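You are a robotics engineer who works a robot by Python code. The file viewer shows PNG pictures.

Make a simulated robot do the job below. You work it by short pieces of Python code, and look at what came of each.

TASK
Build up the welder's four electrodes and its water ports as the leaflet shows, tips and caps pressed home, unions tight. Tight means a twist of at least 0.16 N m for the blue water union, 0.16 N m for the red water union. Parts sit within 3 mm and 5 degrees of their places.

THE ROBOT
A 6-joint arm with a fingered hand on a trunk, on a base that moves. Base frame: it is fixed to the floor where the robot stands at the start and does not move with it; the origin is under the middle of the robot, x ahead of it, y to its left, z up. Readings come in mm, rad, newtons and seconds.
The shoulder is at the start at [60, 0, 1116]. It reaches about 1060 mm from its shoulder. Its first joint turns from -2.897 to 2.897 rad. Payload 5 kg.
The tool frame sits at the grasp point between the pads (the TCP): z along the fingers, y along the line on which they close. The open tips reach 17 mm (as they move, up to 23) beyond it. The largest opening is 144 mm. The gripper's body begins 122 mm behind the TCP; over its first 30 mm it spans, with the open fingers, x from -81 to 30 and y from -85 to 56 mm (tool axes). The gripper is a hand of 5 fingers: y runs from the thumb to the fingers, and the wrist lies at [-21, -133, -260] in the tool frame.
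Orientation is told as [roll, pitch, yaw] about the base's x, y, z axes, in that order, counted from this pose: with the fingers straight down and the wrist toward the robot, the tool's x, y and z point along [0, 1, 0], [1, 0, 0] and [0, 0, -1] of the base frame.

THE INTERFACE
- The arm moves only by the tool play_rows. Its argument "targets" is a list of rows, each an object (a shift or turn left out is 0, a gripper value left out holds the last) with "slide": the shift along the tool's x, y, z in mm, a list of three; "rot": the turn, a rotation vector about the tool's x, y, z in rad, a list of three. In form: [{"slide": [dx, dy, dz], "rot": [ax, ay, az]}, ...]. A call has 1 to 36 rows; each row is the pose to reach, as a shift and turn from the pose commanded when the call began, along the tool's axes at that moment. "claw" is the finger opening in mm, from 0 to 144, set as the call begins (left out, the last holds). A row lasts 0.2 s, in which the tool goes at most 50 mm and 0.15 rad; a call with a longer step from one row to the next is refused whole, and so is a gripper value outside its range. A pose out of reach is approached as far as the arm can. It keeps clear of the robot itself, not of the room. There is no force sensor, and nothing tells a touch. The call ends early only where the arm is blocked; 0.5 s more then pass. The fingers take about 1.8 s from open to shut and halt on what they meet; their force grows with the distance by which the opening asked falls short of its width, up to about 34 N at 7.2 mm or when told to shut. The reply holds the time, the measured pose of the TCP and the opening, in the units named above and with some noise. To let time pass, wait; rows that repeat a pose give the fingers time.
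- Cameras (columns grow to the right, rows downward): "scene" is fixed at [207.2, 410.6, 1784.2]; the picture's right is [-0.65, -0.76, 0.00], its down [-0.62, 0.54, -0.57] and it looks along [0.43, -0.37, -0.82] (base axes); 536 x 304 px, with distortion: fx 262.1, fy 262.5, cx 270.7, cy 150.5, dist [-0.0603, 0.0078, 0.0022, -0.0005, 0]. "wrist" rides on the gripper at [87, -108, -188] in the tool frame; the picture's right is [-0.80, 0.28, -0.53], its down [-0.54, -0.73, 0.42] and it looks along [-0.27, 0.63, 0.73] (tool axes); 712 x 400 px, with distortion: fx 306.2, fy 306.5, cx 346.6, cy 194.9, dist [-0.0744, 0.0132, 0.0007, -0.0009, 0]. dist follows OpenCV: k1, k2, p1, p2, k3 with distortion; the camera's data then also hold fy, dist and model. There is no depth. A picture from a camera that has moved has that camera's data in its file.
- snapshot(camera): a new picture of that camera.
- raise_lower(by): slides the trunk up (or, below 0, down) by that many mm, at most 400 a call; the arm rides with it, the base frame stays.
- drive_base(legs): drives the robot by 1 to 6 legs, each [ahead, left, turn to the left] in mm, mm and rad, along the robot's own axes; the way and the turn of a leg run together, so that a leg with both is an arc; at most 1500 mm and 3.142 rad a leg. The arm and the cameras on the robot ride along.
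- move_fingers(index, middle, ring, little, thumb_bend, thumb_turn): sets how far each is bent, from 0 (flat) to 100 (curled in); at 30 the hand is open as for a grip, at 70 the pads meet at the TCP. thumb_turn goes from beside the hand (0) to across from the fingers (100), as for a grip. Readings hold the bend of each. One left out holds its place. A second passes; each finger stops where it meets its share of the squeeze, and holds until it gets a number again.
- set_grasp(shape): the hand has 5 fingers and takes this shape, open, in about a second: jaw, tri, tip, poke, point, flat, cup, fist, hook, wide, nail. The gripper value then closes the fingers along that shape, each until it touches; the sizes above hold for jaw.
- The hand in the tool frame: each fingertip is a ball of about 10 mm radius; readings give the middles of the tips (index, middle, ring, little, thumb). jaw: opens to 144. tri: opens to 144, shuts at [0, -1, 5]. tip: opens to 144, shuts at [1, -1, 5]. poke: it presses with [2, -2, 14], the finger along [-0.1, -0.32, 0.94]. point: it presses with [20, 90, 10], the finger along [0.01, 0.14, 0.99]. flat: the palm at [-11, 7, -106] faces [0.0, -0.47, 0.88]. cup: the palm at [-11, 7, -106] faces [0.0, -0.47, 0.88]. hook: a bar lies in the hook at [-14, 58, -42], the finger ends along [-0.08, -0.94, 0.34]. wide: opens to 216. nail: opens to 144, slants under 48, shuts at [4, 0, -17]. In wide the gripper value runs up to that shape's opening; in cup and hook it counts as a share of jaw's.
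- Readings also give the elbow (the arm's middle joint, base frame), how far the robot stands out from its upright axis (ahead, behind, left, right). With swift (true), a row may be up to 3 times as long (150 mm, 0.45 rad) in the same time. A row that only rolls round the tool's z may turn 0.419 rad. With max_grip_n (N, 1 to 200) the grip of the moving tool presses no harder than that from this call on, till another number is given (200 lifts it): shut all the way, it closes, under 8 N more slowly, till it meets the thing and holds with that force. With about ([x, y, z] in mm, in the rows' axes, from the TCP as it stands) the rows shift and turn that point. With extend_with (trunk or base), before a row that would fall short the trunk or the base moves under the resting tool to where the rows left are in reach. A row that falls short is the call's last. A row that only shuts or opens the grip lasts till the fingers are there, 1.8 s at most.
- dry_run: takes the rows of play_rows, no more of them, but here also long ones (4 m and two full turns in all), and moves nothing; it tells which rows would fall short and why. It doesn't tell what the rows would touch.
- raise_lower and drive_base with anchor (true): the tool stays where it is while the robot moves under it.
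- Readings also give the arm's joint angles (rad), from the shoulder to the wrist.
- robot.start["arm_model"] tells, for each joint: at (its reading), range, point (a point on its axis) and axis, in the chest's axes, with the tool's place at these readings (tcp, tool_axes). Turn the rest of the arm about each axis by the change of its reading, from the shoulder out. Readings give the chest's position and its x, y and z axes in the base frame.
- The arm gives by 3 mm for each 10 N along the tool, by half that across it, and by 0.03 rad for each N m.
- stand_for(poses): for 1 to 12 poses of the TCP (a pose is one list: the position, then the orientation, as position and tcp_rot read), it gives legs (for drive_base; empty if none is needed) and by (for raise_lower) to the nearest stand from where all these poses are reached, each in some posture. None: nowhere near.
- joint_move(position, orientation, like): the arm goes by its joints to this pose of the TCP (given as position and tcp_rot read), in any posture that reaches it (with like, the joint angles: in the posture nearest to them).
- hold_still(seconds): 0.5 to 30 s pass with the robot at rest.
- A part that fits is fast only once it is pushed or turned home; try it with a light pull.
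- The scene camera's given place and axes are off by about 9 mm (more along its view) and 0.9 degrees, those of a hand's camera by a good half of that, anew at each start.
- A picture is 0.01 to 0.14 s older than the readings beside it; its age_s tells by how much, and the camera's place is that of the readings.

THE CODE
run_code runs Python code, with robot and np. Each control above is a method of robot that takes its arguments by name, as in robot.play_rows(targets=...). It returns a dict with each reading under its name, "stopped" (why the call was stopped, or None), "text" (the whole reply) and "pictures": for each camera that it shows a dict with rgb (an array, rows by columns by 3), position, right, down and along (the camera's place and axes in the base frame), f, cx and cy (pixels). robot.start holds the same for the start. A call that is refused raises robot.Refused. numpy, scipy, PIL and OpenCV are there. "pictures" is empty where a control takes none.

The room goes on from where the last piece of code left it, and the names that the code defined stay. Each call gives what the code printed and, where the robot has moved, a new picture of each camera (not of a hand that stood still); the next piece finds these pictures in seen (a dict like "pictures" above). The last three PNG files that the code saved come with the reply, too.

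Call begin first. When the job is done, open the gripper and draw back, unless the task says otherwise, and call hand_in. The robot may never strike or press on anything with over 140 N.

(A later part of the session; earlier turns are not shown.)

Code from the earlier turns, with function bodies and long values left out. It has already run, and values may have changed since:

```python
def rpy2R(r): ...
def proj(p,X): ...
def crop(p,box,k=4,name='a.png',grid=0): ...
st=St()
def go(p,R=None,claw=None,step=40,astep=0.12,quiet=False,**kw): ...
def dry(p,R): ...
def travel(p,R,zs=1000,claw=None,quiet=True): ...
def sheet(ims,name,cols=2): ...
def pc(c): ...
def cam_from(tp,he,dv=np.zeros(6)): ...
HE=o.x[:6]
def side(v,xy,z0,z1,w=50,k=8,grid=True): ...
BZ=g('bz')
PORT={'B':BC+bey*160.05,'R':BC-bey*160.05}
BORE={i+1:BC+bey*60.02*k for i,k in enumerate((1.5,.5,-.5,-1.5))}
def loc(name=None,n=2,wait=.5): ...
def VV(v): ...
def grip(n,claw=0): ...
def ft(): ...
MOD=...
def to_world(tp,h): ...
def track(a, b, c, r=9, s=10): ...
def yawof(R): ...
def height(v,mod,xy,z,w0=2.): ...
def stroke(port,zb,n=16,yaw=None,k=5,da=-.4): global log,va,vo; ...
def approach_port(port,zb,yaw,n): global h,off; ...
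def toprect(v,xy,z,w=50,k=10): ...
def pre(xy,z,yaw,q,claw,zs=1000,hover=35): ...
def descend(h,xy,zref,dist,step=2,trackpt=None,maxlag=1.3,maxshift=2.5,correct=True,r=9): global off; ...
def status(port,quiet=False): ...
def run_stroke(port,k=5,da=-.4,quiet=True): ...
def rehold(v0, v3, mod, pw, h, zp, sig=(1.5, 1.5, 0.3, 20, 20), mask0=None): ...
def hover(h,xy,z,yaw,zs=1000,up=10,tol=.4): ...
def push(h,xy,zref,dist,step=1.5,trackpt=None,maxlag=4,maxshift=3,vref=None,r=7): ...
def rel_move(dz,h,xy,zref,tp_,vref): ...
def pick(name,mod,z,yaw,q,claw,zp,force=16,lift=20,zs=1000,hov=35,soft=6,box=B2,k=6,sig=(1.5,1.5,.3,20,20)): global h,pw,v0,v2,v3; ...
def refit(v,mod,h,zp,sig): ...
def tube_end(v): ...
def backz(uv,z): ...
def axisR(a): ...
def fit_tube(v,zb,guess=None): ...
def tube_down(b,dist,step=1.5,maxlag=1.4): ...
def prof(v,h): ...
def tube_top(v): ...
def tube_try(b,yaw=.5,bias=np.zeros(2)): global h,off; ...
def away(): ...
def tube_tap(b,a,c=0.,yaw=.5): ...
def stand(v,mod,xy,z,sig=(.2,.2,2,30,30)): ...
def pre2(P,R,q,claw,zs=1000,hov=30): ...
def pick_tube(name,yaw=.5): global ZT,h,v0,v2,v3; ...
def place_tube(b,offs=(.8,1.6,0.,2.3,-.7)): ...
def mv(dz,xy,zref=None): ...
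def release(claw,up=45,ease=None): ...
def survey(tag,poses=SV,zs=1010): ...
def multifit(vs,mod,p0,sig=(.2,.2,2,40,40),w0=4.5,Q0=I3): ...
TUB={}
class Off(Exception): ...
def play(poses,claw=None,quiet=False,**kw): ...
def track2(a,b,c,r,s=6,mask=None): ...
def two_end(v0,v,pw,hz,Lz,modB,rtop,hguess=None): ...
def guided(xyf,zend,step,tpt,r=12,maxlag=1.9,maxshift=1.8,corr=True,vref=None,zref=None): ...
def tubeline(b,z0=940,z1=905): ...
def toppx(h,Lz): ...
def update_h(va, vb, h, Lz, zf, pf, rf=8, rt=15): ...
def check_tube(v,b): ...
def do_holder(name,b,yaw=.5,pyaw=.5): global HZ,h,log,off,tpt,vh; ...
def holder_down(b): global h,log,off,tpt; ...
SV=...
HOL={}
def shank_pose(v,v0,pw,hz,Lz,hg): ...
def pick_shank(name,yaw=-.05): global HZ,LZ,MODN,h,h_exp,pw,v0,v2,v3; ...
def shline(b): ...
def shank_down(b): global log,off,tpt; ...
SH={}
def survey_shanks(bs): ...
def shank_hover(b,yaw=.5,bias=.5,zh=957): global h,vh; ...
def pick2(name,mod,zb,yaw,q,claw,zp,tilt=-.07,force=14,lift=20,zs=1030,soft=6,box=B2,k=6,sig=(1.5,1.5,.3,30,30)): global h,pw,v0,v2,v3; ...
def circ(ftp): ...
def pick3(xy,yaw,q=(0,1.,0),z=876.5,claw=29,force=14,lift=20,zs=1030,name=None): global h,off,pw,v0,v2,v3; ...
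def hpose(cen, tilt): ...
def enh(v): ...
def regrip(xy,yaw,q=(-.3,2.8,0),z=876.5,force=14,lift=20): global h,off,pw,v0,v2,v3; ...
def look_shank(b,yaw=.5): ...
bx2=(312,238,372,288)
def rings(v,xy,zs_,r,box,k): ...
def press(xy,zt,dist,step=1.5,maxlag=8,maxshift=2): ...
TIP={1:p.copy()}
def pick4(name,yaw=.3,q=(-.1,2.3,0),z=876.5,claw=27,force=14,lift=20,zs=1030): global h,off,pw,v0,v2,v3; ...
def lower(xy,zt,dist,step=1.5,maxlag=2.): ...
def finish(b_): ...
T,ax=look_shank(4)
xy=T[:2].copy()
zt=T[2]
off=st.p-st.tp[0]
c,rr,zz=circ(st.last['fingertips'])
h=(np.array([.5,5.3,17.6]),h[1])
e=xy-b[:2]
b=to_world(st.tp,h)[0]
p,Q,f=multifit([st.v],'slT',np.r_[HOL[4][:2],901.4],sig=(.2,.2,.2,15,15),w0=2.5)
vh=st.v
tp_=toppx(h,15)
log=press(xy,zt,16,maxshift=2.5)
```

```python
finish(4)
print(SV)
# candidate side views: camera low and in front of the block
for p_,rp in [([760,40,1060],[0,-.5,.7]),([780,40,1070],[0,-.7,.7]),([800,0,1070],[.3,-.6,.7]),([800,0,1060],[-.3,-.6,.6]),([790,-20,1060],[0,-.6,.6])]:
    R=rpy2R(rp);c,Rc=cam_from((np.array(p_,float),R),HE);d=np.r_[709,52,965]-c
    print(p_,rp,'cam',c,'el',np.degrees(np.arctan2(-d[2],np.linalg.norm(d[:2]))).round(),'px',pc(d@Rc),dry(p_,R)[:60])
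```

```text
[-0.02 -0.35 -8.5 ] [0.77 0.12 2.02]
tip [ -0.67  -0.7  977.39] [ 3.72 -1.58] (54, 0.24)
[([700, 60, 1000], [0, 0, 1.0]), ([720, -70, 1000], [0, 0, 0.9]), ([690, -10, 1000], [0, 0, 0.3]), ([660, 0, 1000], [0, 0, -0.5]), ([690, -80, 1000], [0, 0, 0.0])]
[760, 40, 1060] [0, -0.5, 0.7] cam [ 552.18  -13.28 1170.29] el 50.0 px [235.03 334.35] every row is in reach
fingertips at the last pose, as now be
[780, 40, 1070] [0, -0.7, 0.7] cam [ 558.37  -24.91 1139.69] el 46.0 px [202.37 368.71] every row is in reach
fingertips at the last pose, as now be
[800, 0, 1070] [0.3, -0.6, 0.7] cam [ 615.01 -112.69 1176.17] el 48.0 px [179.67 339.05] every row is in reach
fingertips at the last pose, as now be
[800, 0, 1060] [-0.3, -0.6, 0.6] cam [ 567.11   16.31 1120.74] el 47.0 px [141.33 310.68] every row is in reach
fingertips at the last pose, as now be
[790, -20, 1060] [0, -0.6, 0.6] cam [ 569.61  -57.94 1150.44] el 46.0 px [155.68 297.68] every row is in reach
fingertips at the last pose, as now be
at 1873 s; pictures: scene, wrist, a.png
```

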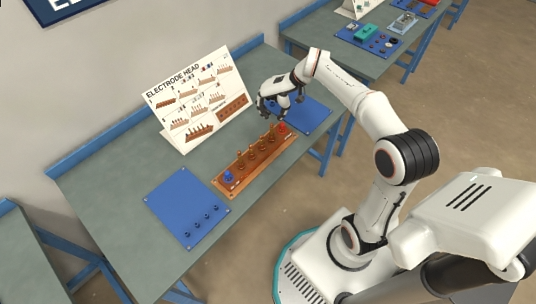

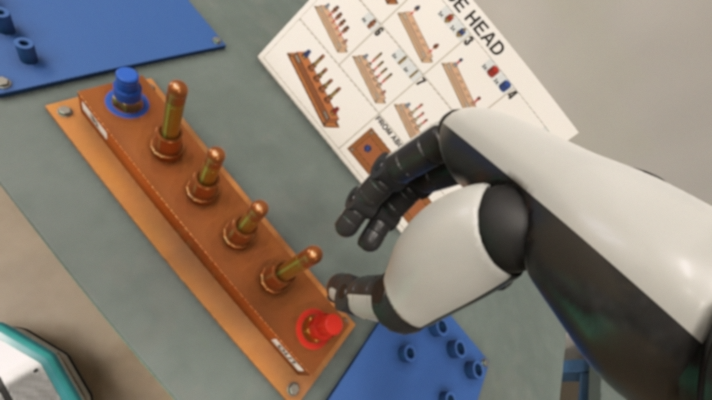

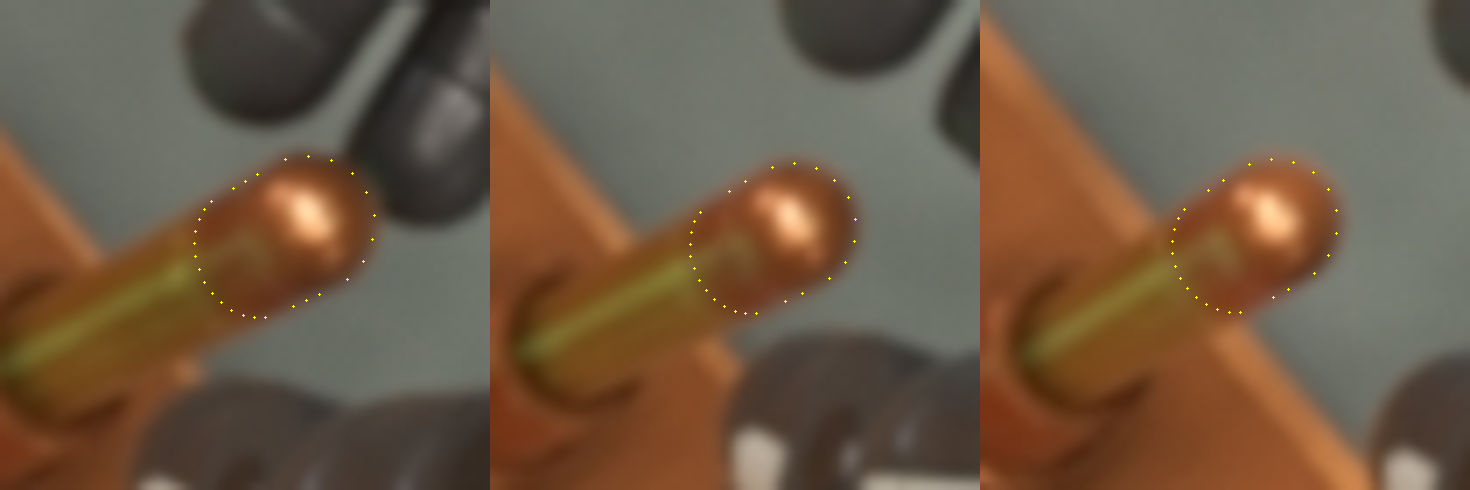

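```python
sv2=survey('Z',[([720,20,1040],[0,0,1.0]),([690,-20,1040],[0,0,.3]),([670,40,1040],[0,0,-.5]),([680,-50,1040],[.1,-.2,.4]),([700,-80,1040],[0,0,0])],zs=1040)
for b in (1,2,3,4):
    p,Q,f=multifit(sv2,'tip',TIP[b],sig=(1.5,1.5,2,10,10),w0=3.);print('tip',b,p-np.r_[BORE[b],0],f)
print(list(MOD.keys()))
print(HOL, TUB)
best=[]
for x in (660,690,720):
  for y in (-60,0):
    for z in (1035,):
      for rp in ([0,-.5,.7],[0,-.7,.7],[-.2,-.6,.6],[0,-.6,.4]):
        R=rpy2R(rp);p_=np.array([x,y,z],float);c,Rc=cam_from((p_,R),HE);d=np.r_[709,52,965]-c
        el=np.degrees(np.arctan2(-d[2],np.linalg.norm(d[:2])))
        ok=dry(p_,R).startswith('every')
        if ok: print(p_,rp,'el',el.round(),'dist',np.linalg.norm(d).round(),'px',pc(d@Rc).round())
```

```text
tip 1 [  0.73  -0.61 976.3 ] (96, 0.34)
tip 2 [ -0.    -0.29 957.12] (87, 0.24)
tip 3 [  0.    -0.93 956.52] (87, 0.2)
tip 4 [ -0.09  -1.02 976.33] (70, 0.18)
['un', 'cap', 'tube', 'hold', 'ss', 'sl', 'tip', 'tubeS', 'holdB', 'tubeT', 'holdT', 'shB', 'ssT', 'slT']
{1: array([697.87, 141.88, 925.01]), 2: array([705.17,  81.81, 924.7 ]), 3: array([712.45,  22.15, 924.91]), 4: array([720.  , -37.47, 924.56])} {1: array([697.18, 141.42, 948.5 ]), 2: array([705.18,  82.36, 948.5 ]), 3: array([712.56,  22.61, 948.5 ]), 4: array([719.72, -37.11, 948.5 ])}
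[ 660.  -60. 1035.] [0, -0.5, 0.7] el 31.0 dist 355.0 px [275. 214.]
[ 660.  -60. 1035.] [0, -0.7, 0.7] el 23.0 dist 352.0 px [262. 234.]
[ 660.  -60. 1035.] [-0.2, -0.6, 0.6] el 25.0 dist 333.0 px [246. 205.]
[ 660.  -60. 1035.] [0, -0.6, 0.4] el 29.0 dist 333.0 px [240. 218.]
[ 660.    0. 1035.] [0, -0.5, 0.7] el 33.0 dist 331.0 px [305. 255.]
[ 660.    0. 1035.] [0, -0.7, 0.7] el 25.0 dist 326.0 px [296. 272.]
[ 690.  -60. 1035.] [0, -0.5, 0.7] el 33.0 dist 334.0 px [255. 215.]
[ 690.  -60. 1035.] [0, -0.7, 0.7] el 25.0 dist 330.0 px [243. 233.]
[ 690.  -60. 1035.] [-0.2, -0.6, 0.6] el 27.0 dist 308.0 px [228. 206.]
[ 690.  -60. 1035.] [0, -0.6, 0.4] el 31.0 dist 309.0 px [222. 224.]
[ 690.    0. 1035.] [0, -0.5, 0.7] el 36.0 dist 308.0 px [285. 259.]
[ 690.    0. 1035.] [0, -0.7, 0.7] el 28.0 dist 302.0 px [278. 275.]
[ 690.    0. 1035.] [-0.2, -0.6, 0.6] el 29.0 dist 292.0 px [265. 256.]
[ 690.    0. 1035.] [0, -0.6, 0.4] el 33.0 dist 294.0 px [268. 266.]
[ 720.  -60. 1035.] [0, -0.5, 0.7] el 35.0 dist 314.0 px [231. 216.]
[ 720.  -60. 1035.] [0, -0.7, 0.7] el 27.0 dist 309.0 px [220. 232.]
[ 720.  -60. 1035.] [-0.2, -0.6, 0.6] el 30.0 dist 285.0 px [206. 207.]
[ 720.  -60. 1035.] [0, -0.6, 0.4] el 34.0 dist 286.0 px [200. 231.]
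[ 720.    0. 1035.] [0, -0.5, 0.7] el 39.0 dist 287.0 px [263. 264.]
[ 720.    0. 1035.] [0, -0.7, 0.7] el 30.0 dist 278.0 px [257. 278.]
[ 720.    0. 1035.] [-0.2, -0.6, 0.6] el 32.0 dist 267.0 px [247. 262.]
[ 720.    0. 1035.] [0, -0.6, 0.4] el 36.0 dist 270.0 px [251. 279.]
at 1884 s; pictures: scene, wrist
```

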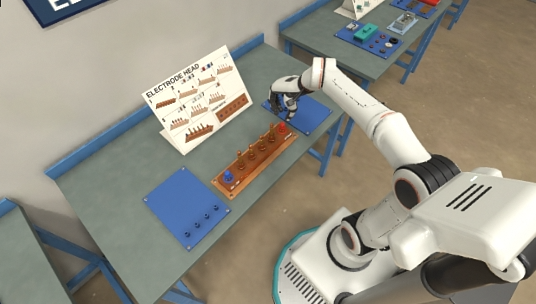

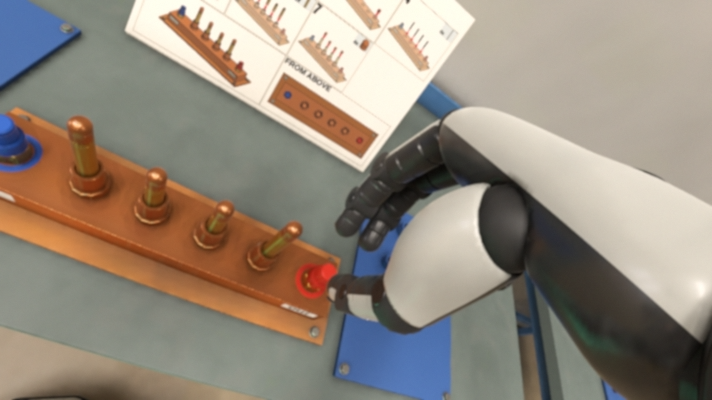

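```python
travel([680,-70,1060],rpy2R([0,-.7,.7]),zs=1060);go([690,-70,1048],quiet=True,step=10);loc('side1',n=6);v=st.v;print(v['fit'])
ims=[side(VV(v),xy_,880,1005,40,6) for xy_ in (PORT['B'],BORE[1],BORE[2],BORE[3],BORE[4],PORT['R'])]
sheet(ims,'a.png',6)
crop(v,(120,110,400,390),4,'b.png')
```

```text
(260, 0.3, array([0.26, 0.23, 0.24]))
at 1888 s; pictures: scene, wrist, a.png, b.png
```

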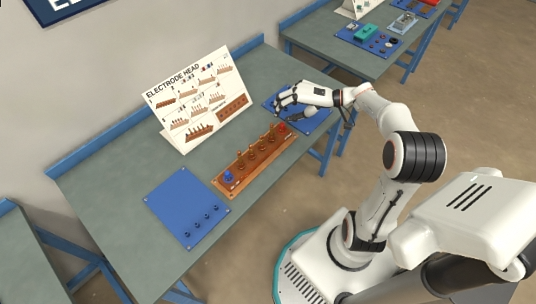

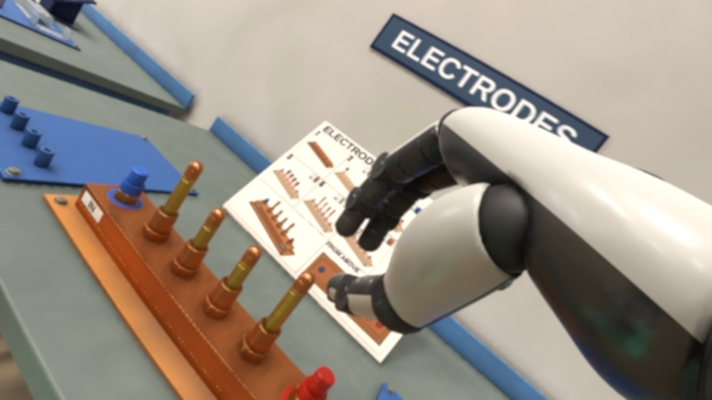

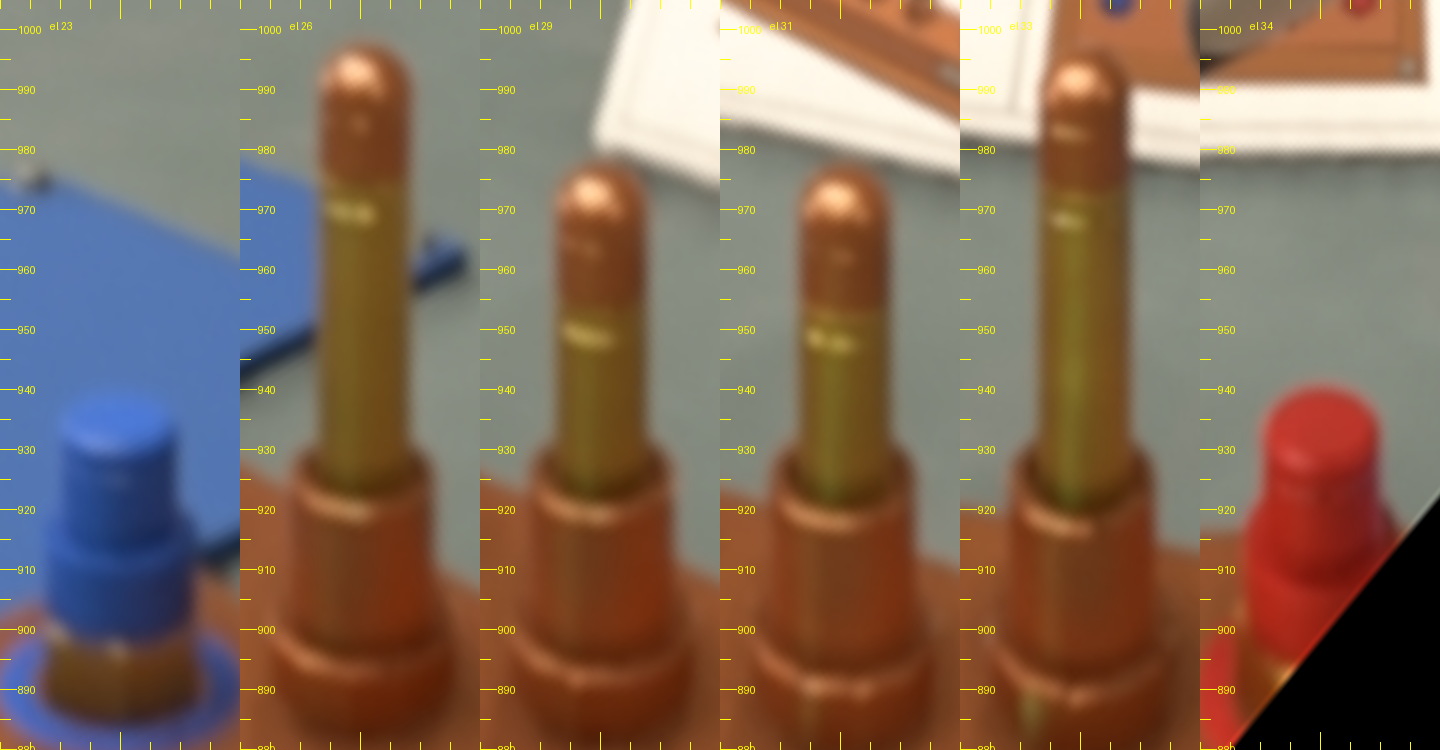

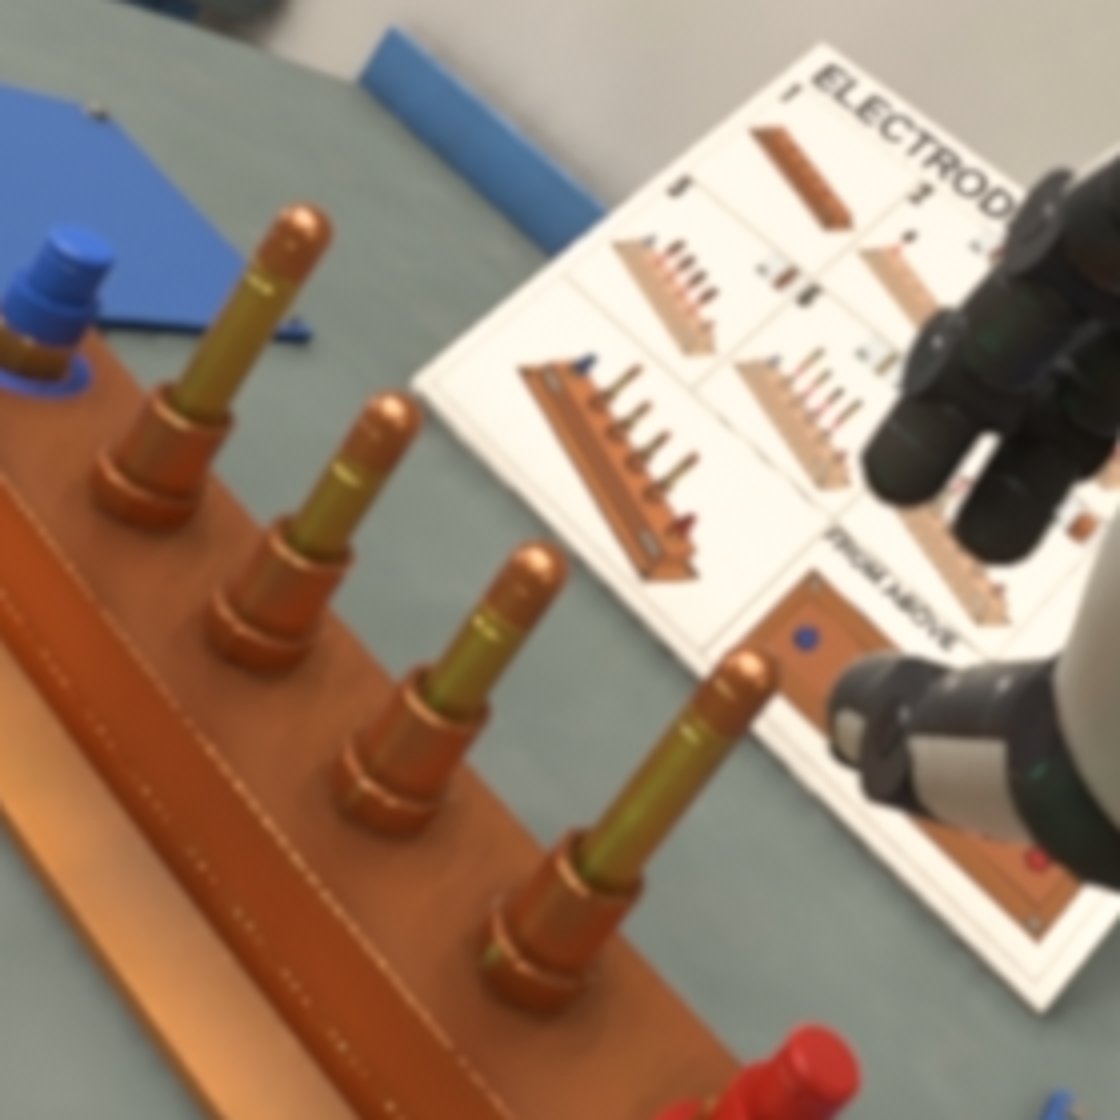

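```python
vs1=st.v
travel([680,-150,1050],rpy2R([0,-.6,.45]),zs=1050);loc('side2',n=6);vs2=st.v;print(vs2['fit'])
for k in 'BR':
    p,Q,f=multifit(sv2+[vs1,vs2],'cap',np.r_[PORT[k],902.],sig=(.5,.5,3,10,10),w0=3.);print('cap',k,p-np.r_[PORT[k],BZ],Q[:2,2]*1000,f)
for b in (1,2,3,4):
    p,Q,f=multifit(sv2+[vs1,vs2],'tip',TIP[b],sig=(1.5,1.5,2,10,10),w0=3.);print('tip',b,p-np.r_[BORE[b],0],f)
ims=[side(VV(v),xy_,875,950,44,8) for v,xy_ in ((vs1,PORT['B']),(vs2,PORT['B']),(vs2,PORT['R']))]
sheet(ims,'a.png',3)
sheet([side(VV(vs2),BORE[b],930,1005,36,9) for b in (1,2,3,4)],'b.png',4)
```

```text
(345, 0.22, array([0.22, 0.16, 0.19]))
cap B [-0.16 -2.23 12.21] [1.86 0.49] (134, 0.78)
cap R [-0.96  0.53 12.03] [-0.28  2.93] (79, 0.73)
tip 1 [  0.69  -0.62 976.42] (136, 0.34)
tip 2 [  1.13   0.34 954.53] (131, 0.35)
tip 3 [  0.52  -0.85 955.36] (116, 0.27)
tip 4 [ -0.59  -0.93 977.11] (112, 0.2)
at 1890 s; pictures: scene, wrist, a.png, b.png
```

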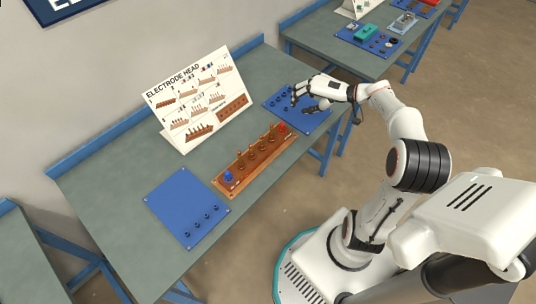

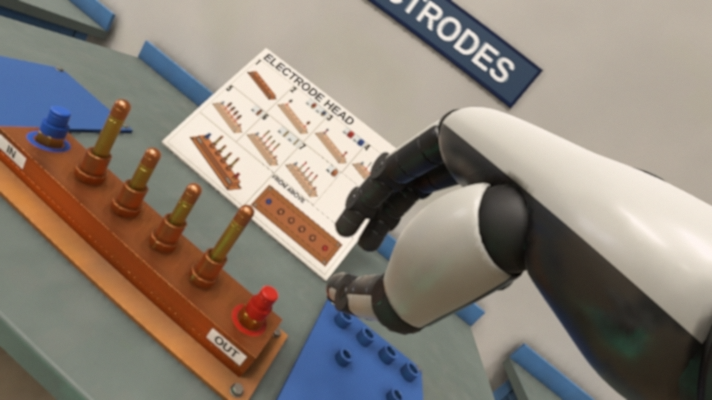

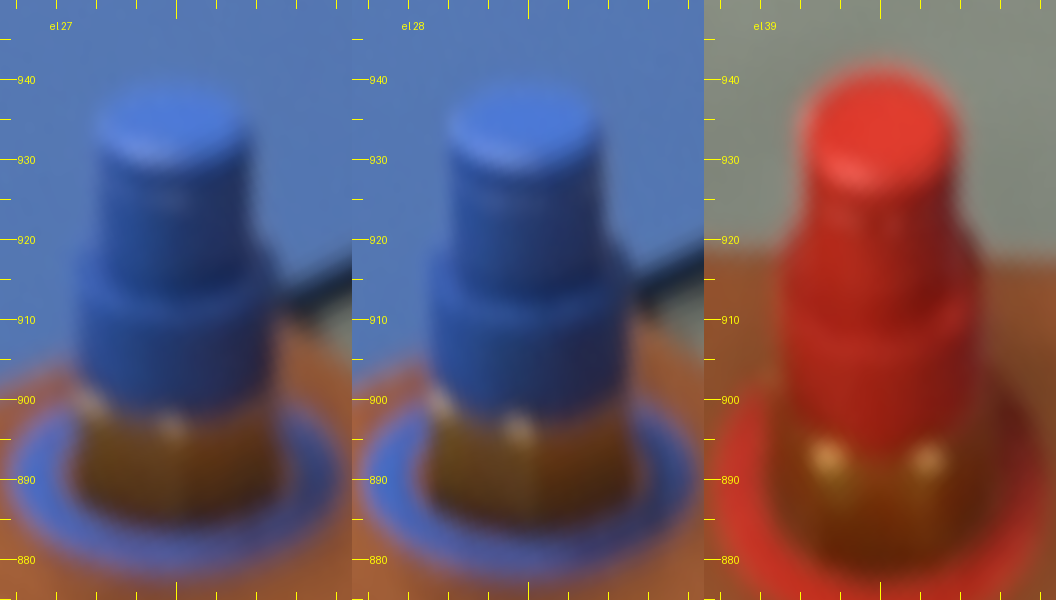

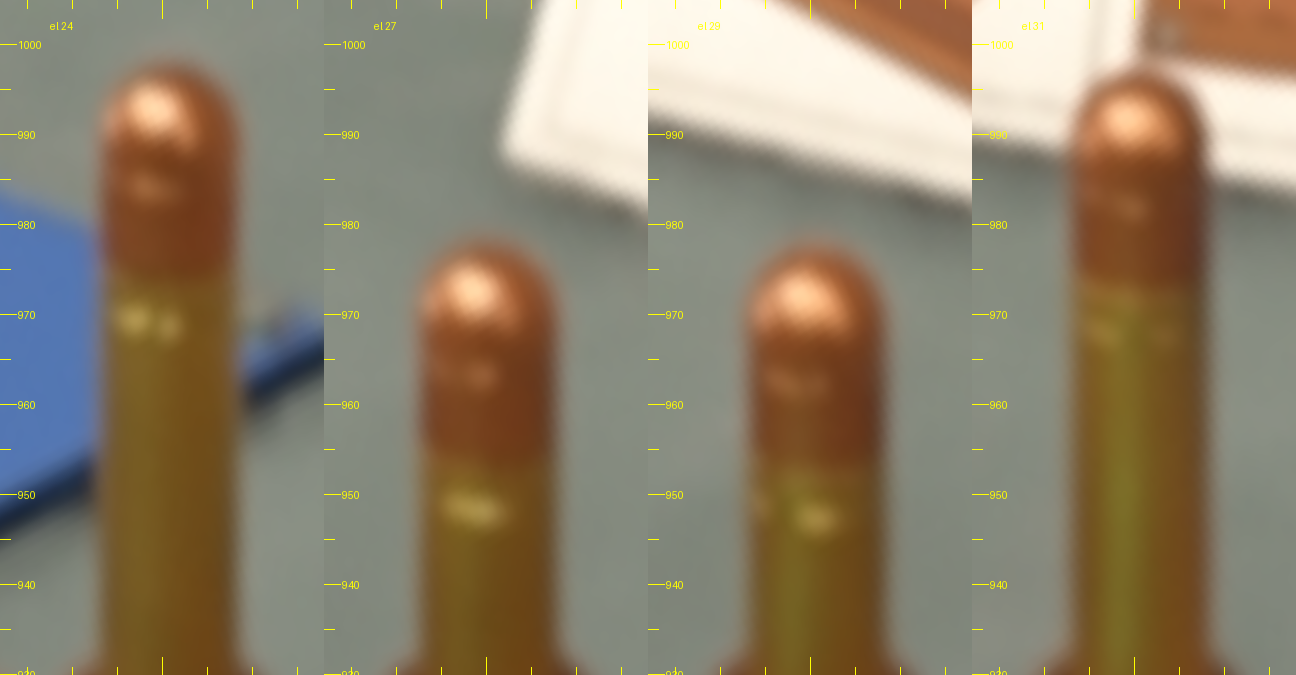

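```python
for k in 'BR':
    for z0 in (915.,918.):
        p,Q,f=multifit(sv2+[vs1,vs2],'cap',np.r_[PORT[k],z0],sig=(.5,.5,3,10,10),w0=3.);print('cap',k,z0,p-np.r_[PORT[k],BZ],f)
    p,Q,f=multifit(sv2+[vs1,vs2],'un',np.r_[PORT[k],BZ],sig=(.5,.5,3,10,10),w0=3.) if False else (None,None,None)
for it in MOD['cap']: print(it[0],[round(float(a[-1]),2) for a in it[2:] if hasattr(a,'shape')],it[-1] if isinstance(it[-1],str) else '')
tgt=np.array([620,-90,1150.]);R=rpy2R([0,-.2,.4]);print(dry(tgt,R)[:80])
go(st.p+[0,0,70],quiet=True,step=25)
if dry(tgt,R).startswith('every'): go(tgt,R,quiet=True,step=30)
play([(st.p,st.R)],claw=80,quiet=True)
r=robot.hold_still(seconds=3);loc('final',n=4);print(st.p,ft())
crop(st.v,(100,60,420,340),4,'a.png')
```

```text
cap B 915.0 [-0.33 -0.34 26.86] (162, 0.26)
cap B 918.0 [-0.35 -0.36 26.88] (162, 0.26)
cap R 915.0 [-0.12 -0.06 25.81] (77, 0.24)
cap R 918.0 [-0.16 -0.07 25.86] (76, 0.23)
c [0.0, 0.0, 17.5, 9.5] far
y [0.0, 0.0, 2.0, 16.0, 9.5] 
c [0.0, 0.0, 0.0, 9.5] near
every row is in reach
fingertips at the last pose, as now bent (base frame): [[6
[ 620.  -90. 1150.] w 76.7 idx [13.9, 49.5, 5.0] mid [-12.5, 50.3, 5.1] th [-0.1, -50.5, 3.9]
at 1897 s; pictures: scene, wrist, a.png
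```

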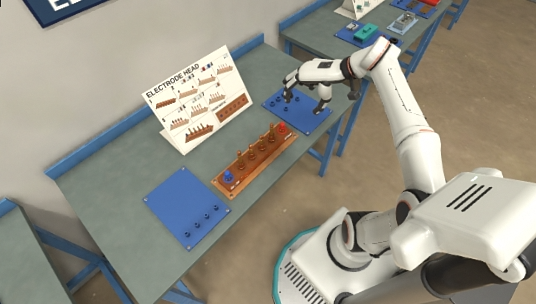

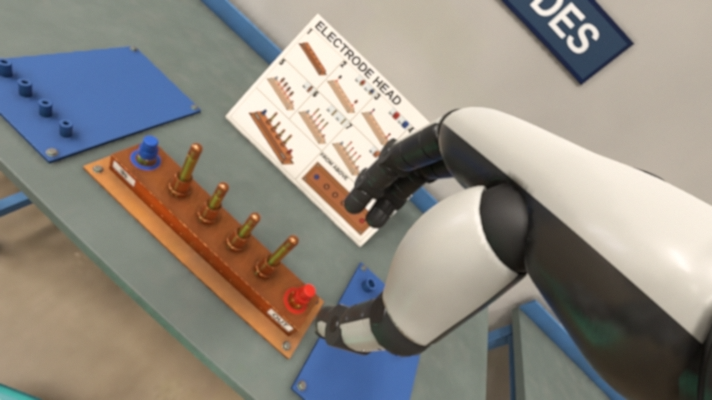

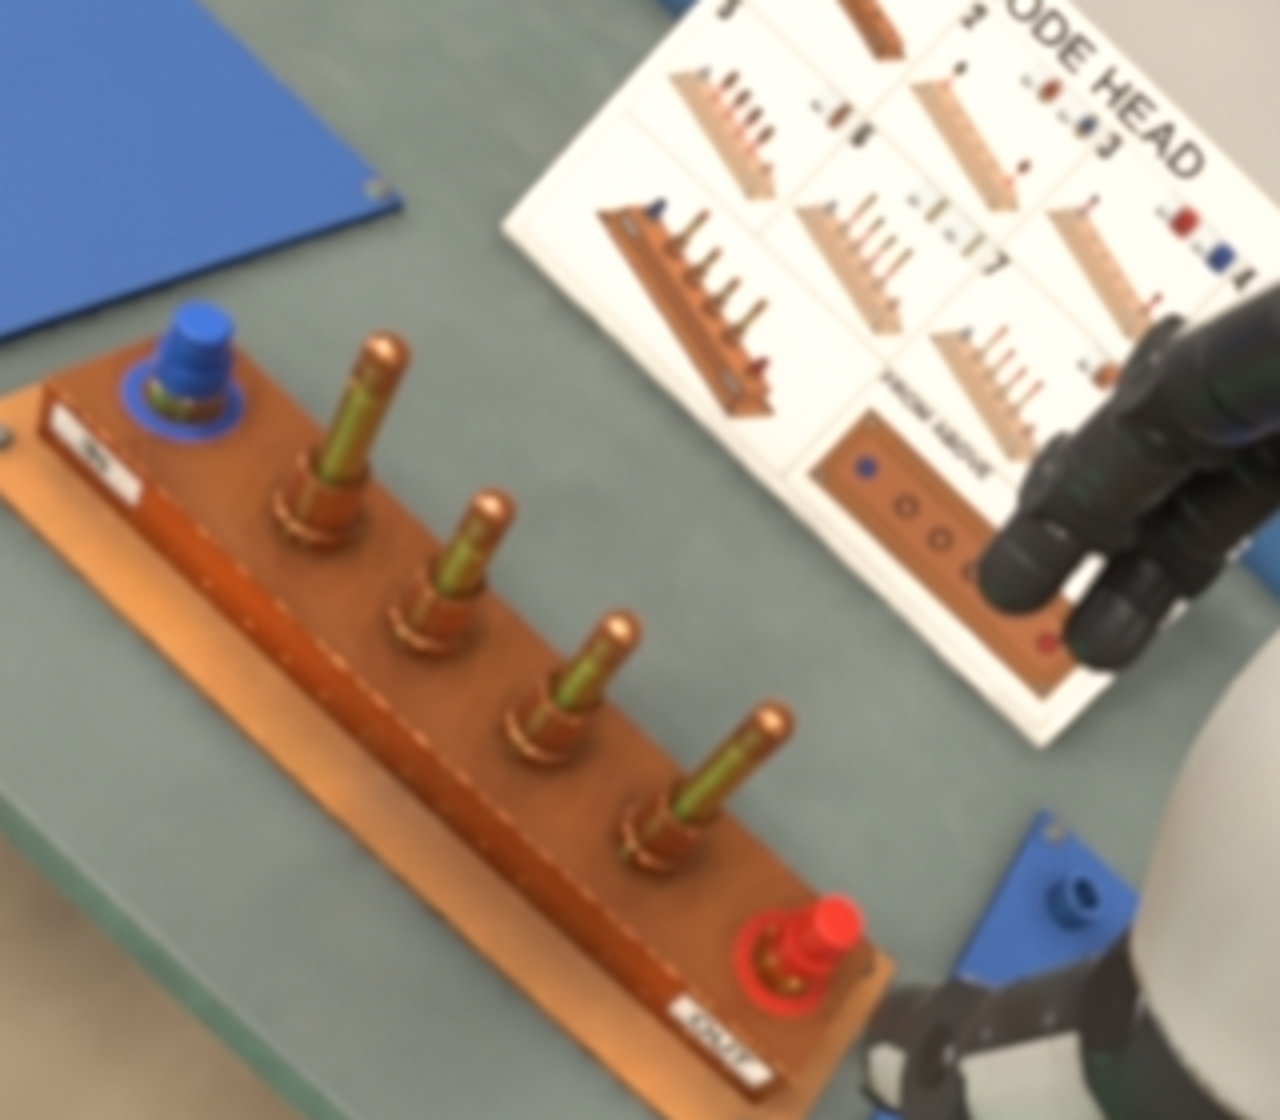

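```python
play([(st.p,st.R)],claw=29,quiet=True)
cv={}
for k in 'RB':
    for j,(d,rp) in enumerate((((25,-30),[0,-.55,.15]),((10,-75),[0,-.45,.5]))):
        p_=np.r_[PORT[k]+d,1052.];R=rpy2R(rp);t=dry(p_,R)
        if not t.startswith('every'): print(k,j,t[:100]);continue
        travel(p_,R,zs=1060);loc(n=6);cv[k,j]=st.v;print(k,j,st.v['fit'],proj(VV(st.v),np.r_[PORT[k],920]))
ims=[side(VV(cv[k,j]),PORT[k],875,950,40,9) for j in (0,1) for k in 'BR' if (k,j) in cv]
sheet(ims,'a.png',4)
for k in 'BR':
    p,Q,f=multifit([cv[a] for a in cv if a[0]==k],'cap',np.r_[PORT[k],916.5],sig=(.2,.2,3,5,5),w0=3.);print('cap',k,p-np.r_[PORT[k],BZ],f)
```

```text
R 0 (175, 0.13, array([0.23, 0.16, 0.28])) [226.9  355.81]
R 1 (275, 0.23, array([0.2 , 0.18, 0.23])) [212.26 286.05]
OFF None [  2.87 -41.51   5.6 ] t: 1906.6
position: [717.2, 139.6, 1057.6]
tcp_rot: [0.006, -0.54, 0.188]
width: 28.4
shape: tri
bend: [62.0, 62.0, 95.0, 96.0, 63.0, 100.0]
fingertips: [[12.1, 25.8, 5.7], [-12.2, 24.4, 4.5], [-34.9, -9.6, -78.3], [-52.0, -10.8, -88.2], [-0.6, -25.7, 5.3]]
joint angles: [-0.155, -0.475, 0.0, 2.416, 1.122, 0.044, -1.154]
elbow: [86.2, 11.6, 1324.2]
out of reach, approached as far as the arm can: row 10 (row 10: the arm can't take that pose from this posture; short by 5.0 mm and 0.0 rad)
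joints allow a turn about the tool's z of: [0.0, 0.0]
trunk travel left (down, up): [-402.0, 188.0]
robot x, y, heading: [155.8, 29.2, -0.004]
stands out: [620.0, 319.0, 319.0, 319.0]
chest position: [151.4, 30.2, 993.1]
chest axes: [[1.0, -0.0032, -0.0001], [0.0032, 1.0, -0.0005], [0.0001, 0.0005, 1.0]]
Traceback (most recent call last):
  File "code143", line 7, in <module>
    travel(p_,R,zs=1060);loc(n=6);cv[k,j]=st.v;print(k,j,st.v['fit'],proj(VV(st.v),np.r_[PORT[k],920]))
    ~~~~~~^^^^^^^^^^^^^^
  File "code14", line 10, in travel
    return play(poses,claw,quiet)
  File "code85", line 14, in play
    print('OFF',r['stopped'],d,r['text']); st.p,st.R=p,R; raise Off()
                                                          ^^^^^^^^^^^
Off
at 1907 s; pictures: scene, wrist
```

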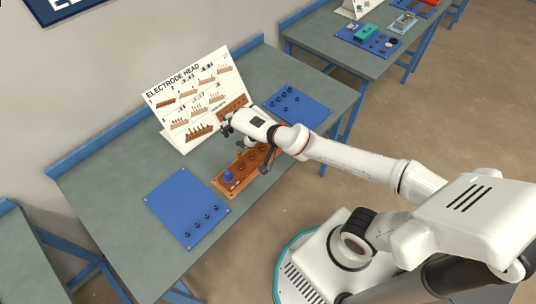

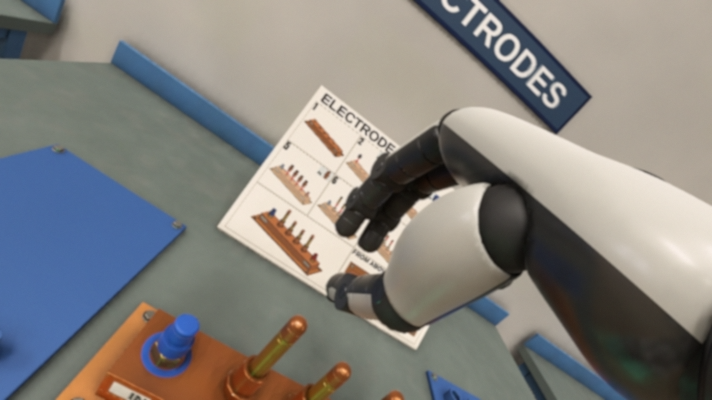

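```python
loc(n=6);cv['B',0]=st.v;print(st.v['fit'])
sheet([side(VV(cv[a]),PORT[a[0]],872,950,40,10) for a in (('B',0),('R',0),('R',1))],'a.png',3)
for a in cv:
    p,Q,f=multifit([cv[a]],'cap',np.r_[PORT[a[0]],916.5],sig=(.1,.1,3,3,3),w0=3.);print('cap',a,p-np.r_[PORT[a[0]],BZ],f)
```

```text
(204, 0.16, array([0.21, 0.14, 0.28]))
cap ('R', 0) [-0.    0.01 25.95] (22, 0.25)
cap ('R', 1) [-0.01  0.02 25.98] (21, 0.12)
cap ('B', 0) [-0.01  0.02 25.68] (24, 0.34)
at 1907 s; pictures: scene, wrist, a.png
```

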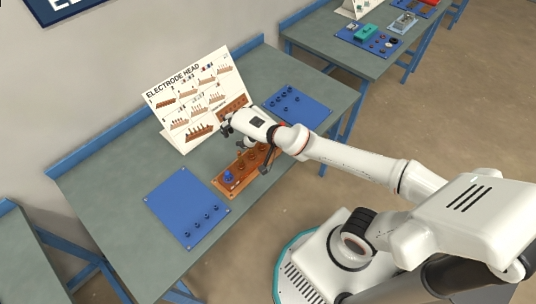

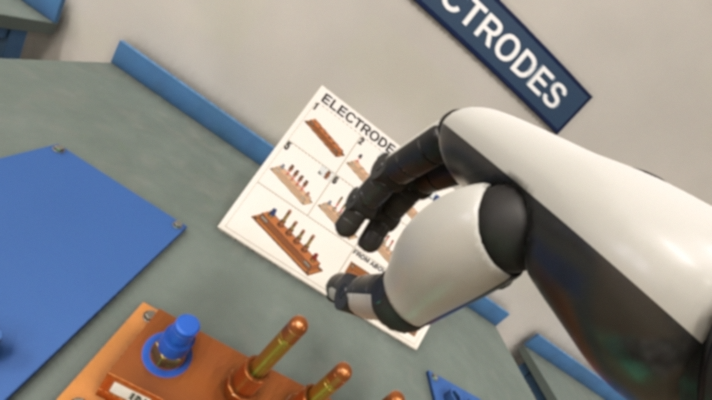

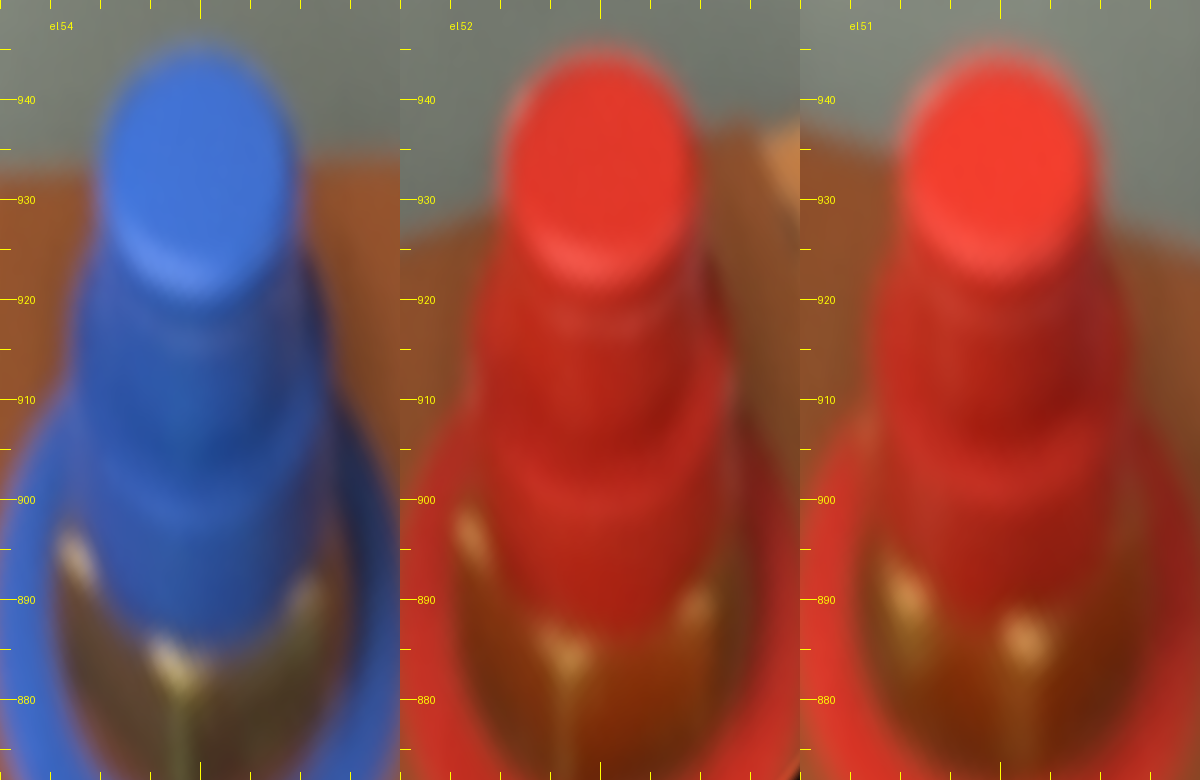

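```python
a=st.p+[10,-30,50];R1=rpy2R([0,-.35,.3]);print(dry(a,R1)[:60])
go(a,R1,quiet=True,step=20)
tgt=np.array([620,-110,1160.]);R=rpy2R([0,-.2,.4]);t=dry(tgt,R);print(t[:60])
if t.startswith('every'): go(tgt,R,quiet=True,step=30)
play([(st.p,st.R)],claw=80,quiet=True)
r=robot.hold_still(seconds=3);loc('final',n=4);print(st.tp[0],ft())
crop(st.v,(60,90,380,380),4,'a.png')
```

```text
every row is in reach
fingertips at the last pose, as now be
every row is in reach
fingertips at the last pose, as now be
[ 620.06 -109.99 1161.22] w 77.6 idx [13.0, 50.5, 6.0] mid [-11.6, 49.7, 4.8] th [-0.2, -50.6, 5.2]
at 1915 s; pictures: scene, wrist, a.png
```

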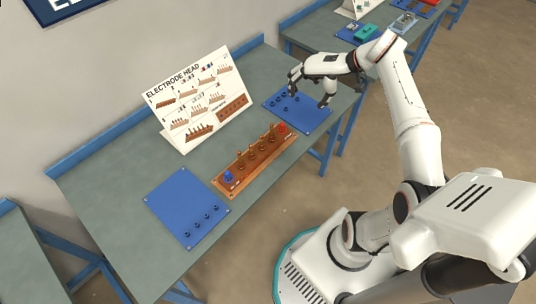

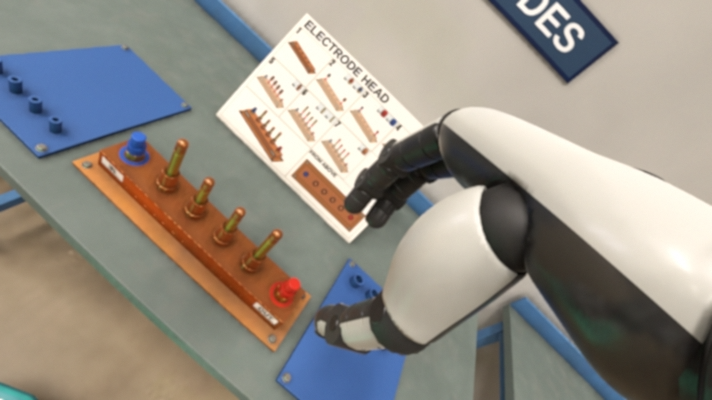

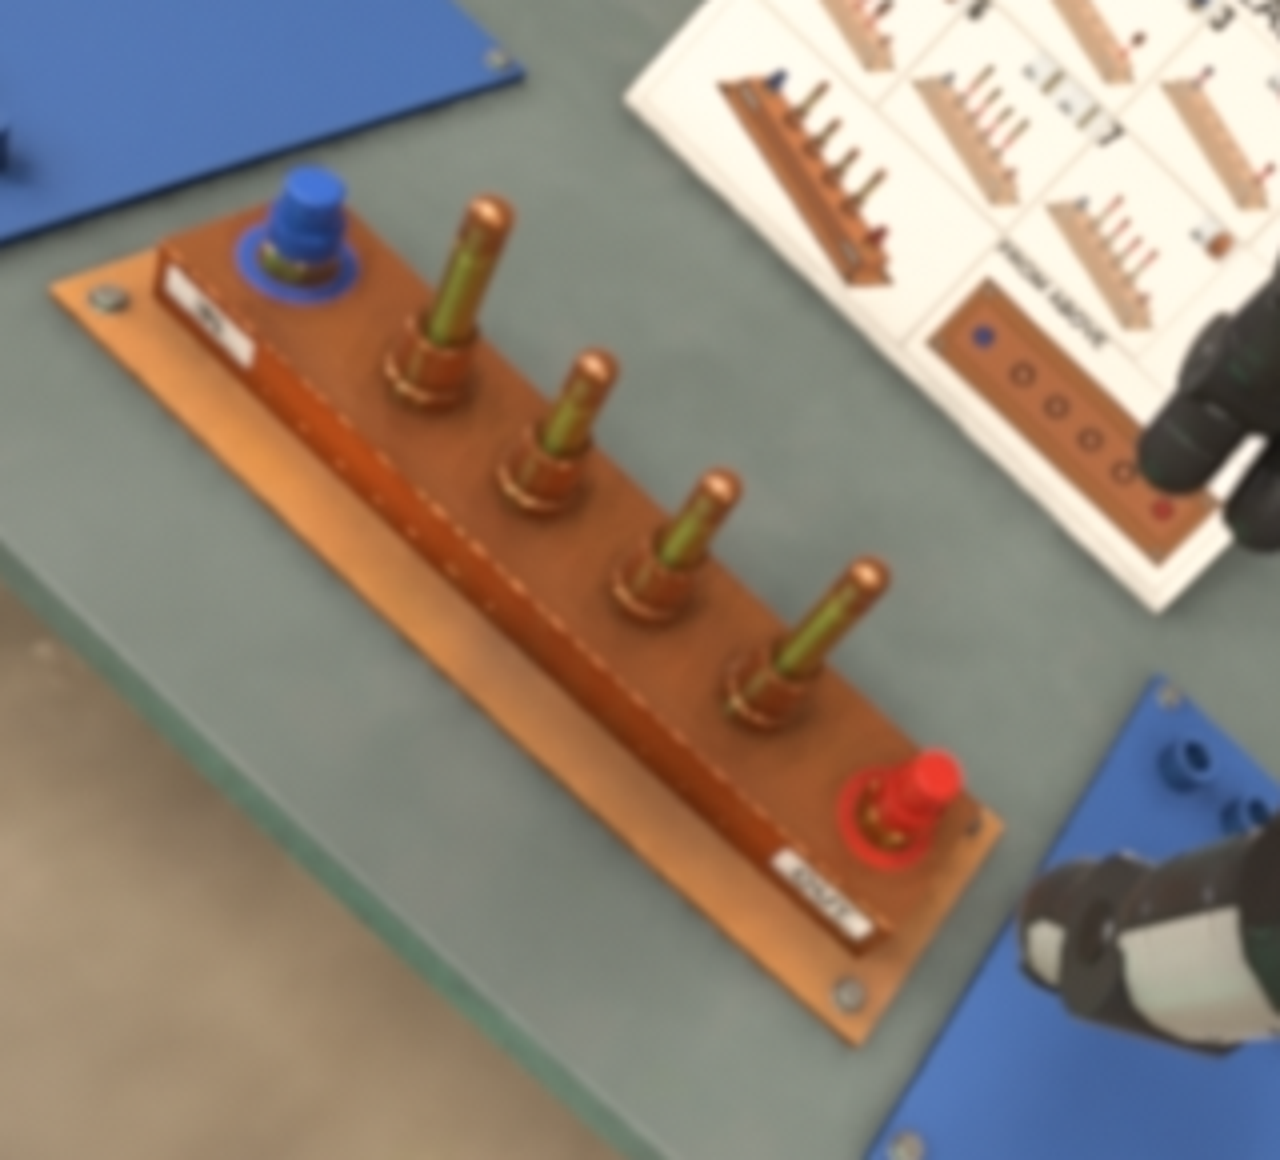

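Request:
hand_in()

```text
Handed in.
```

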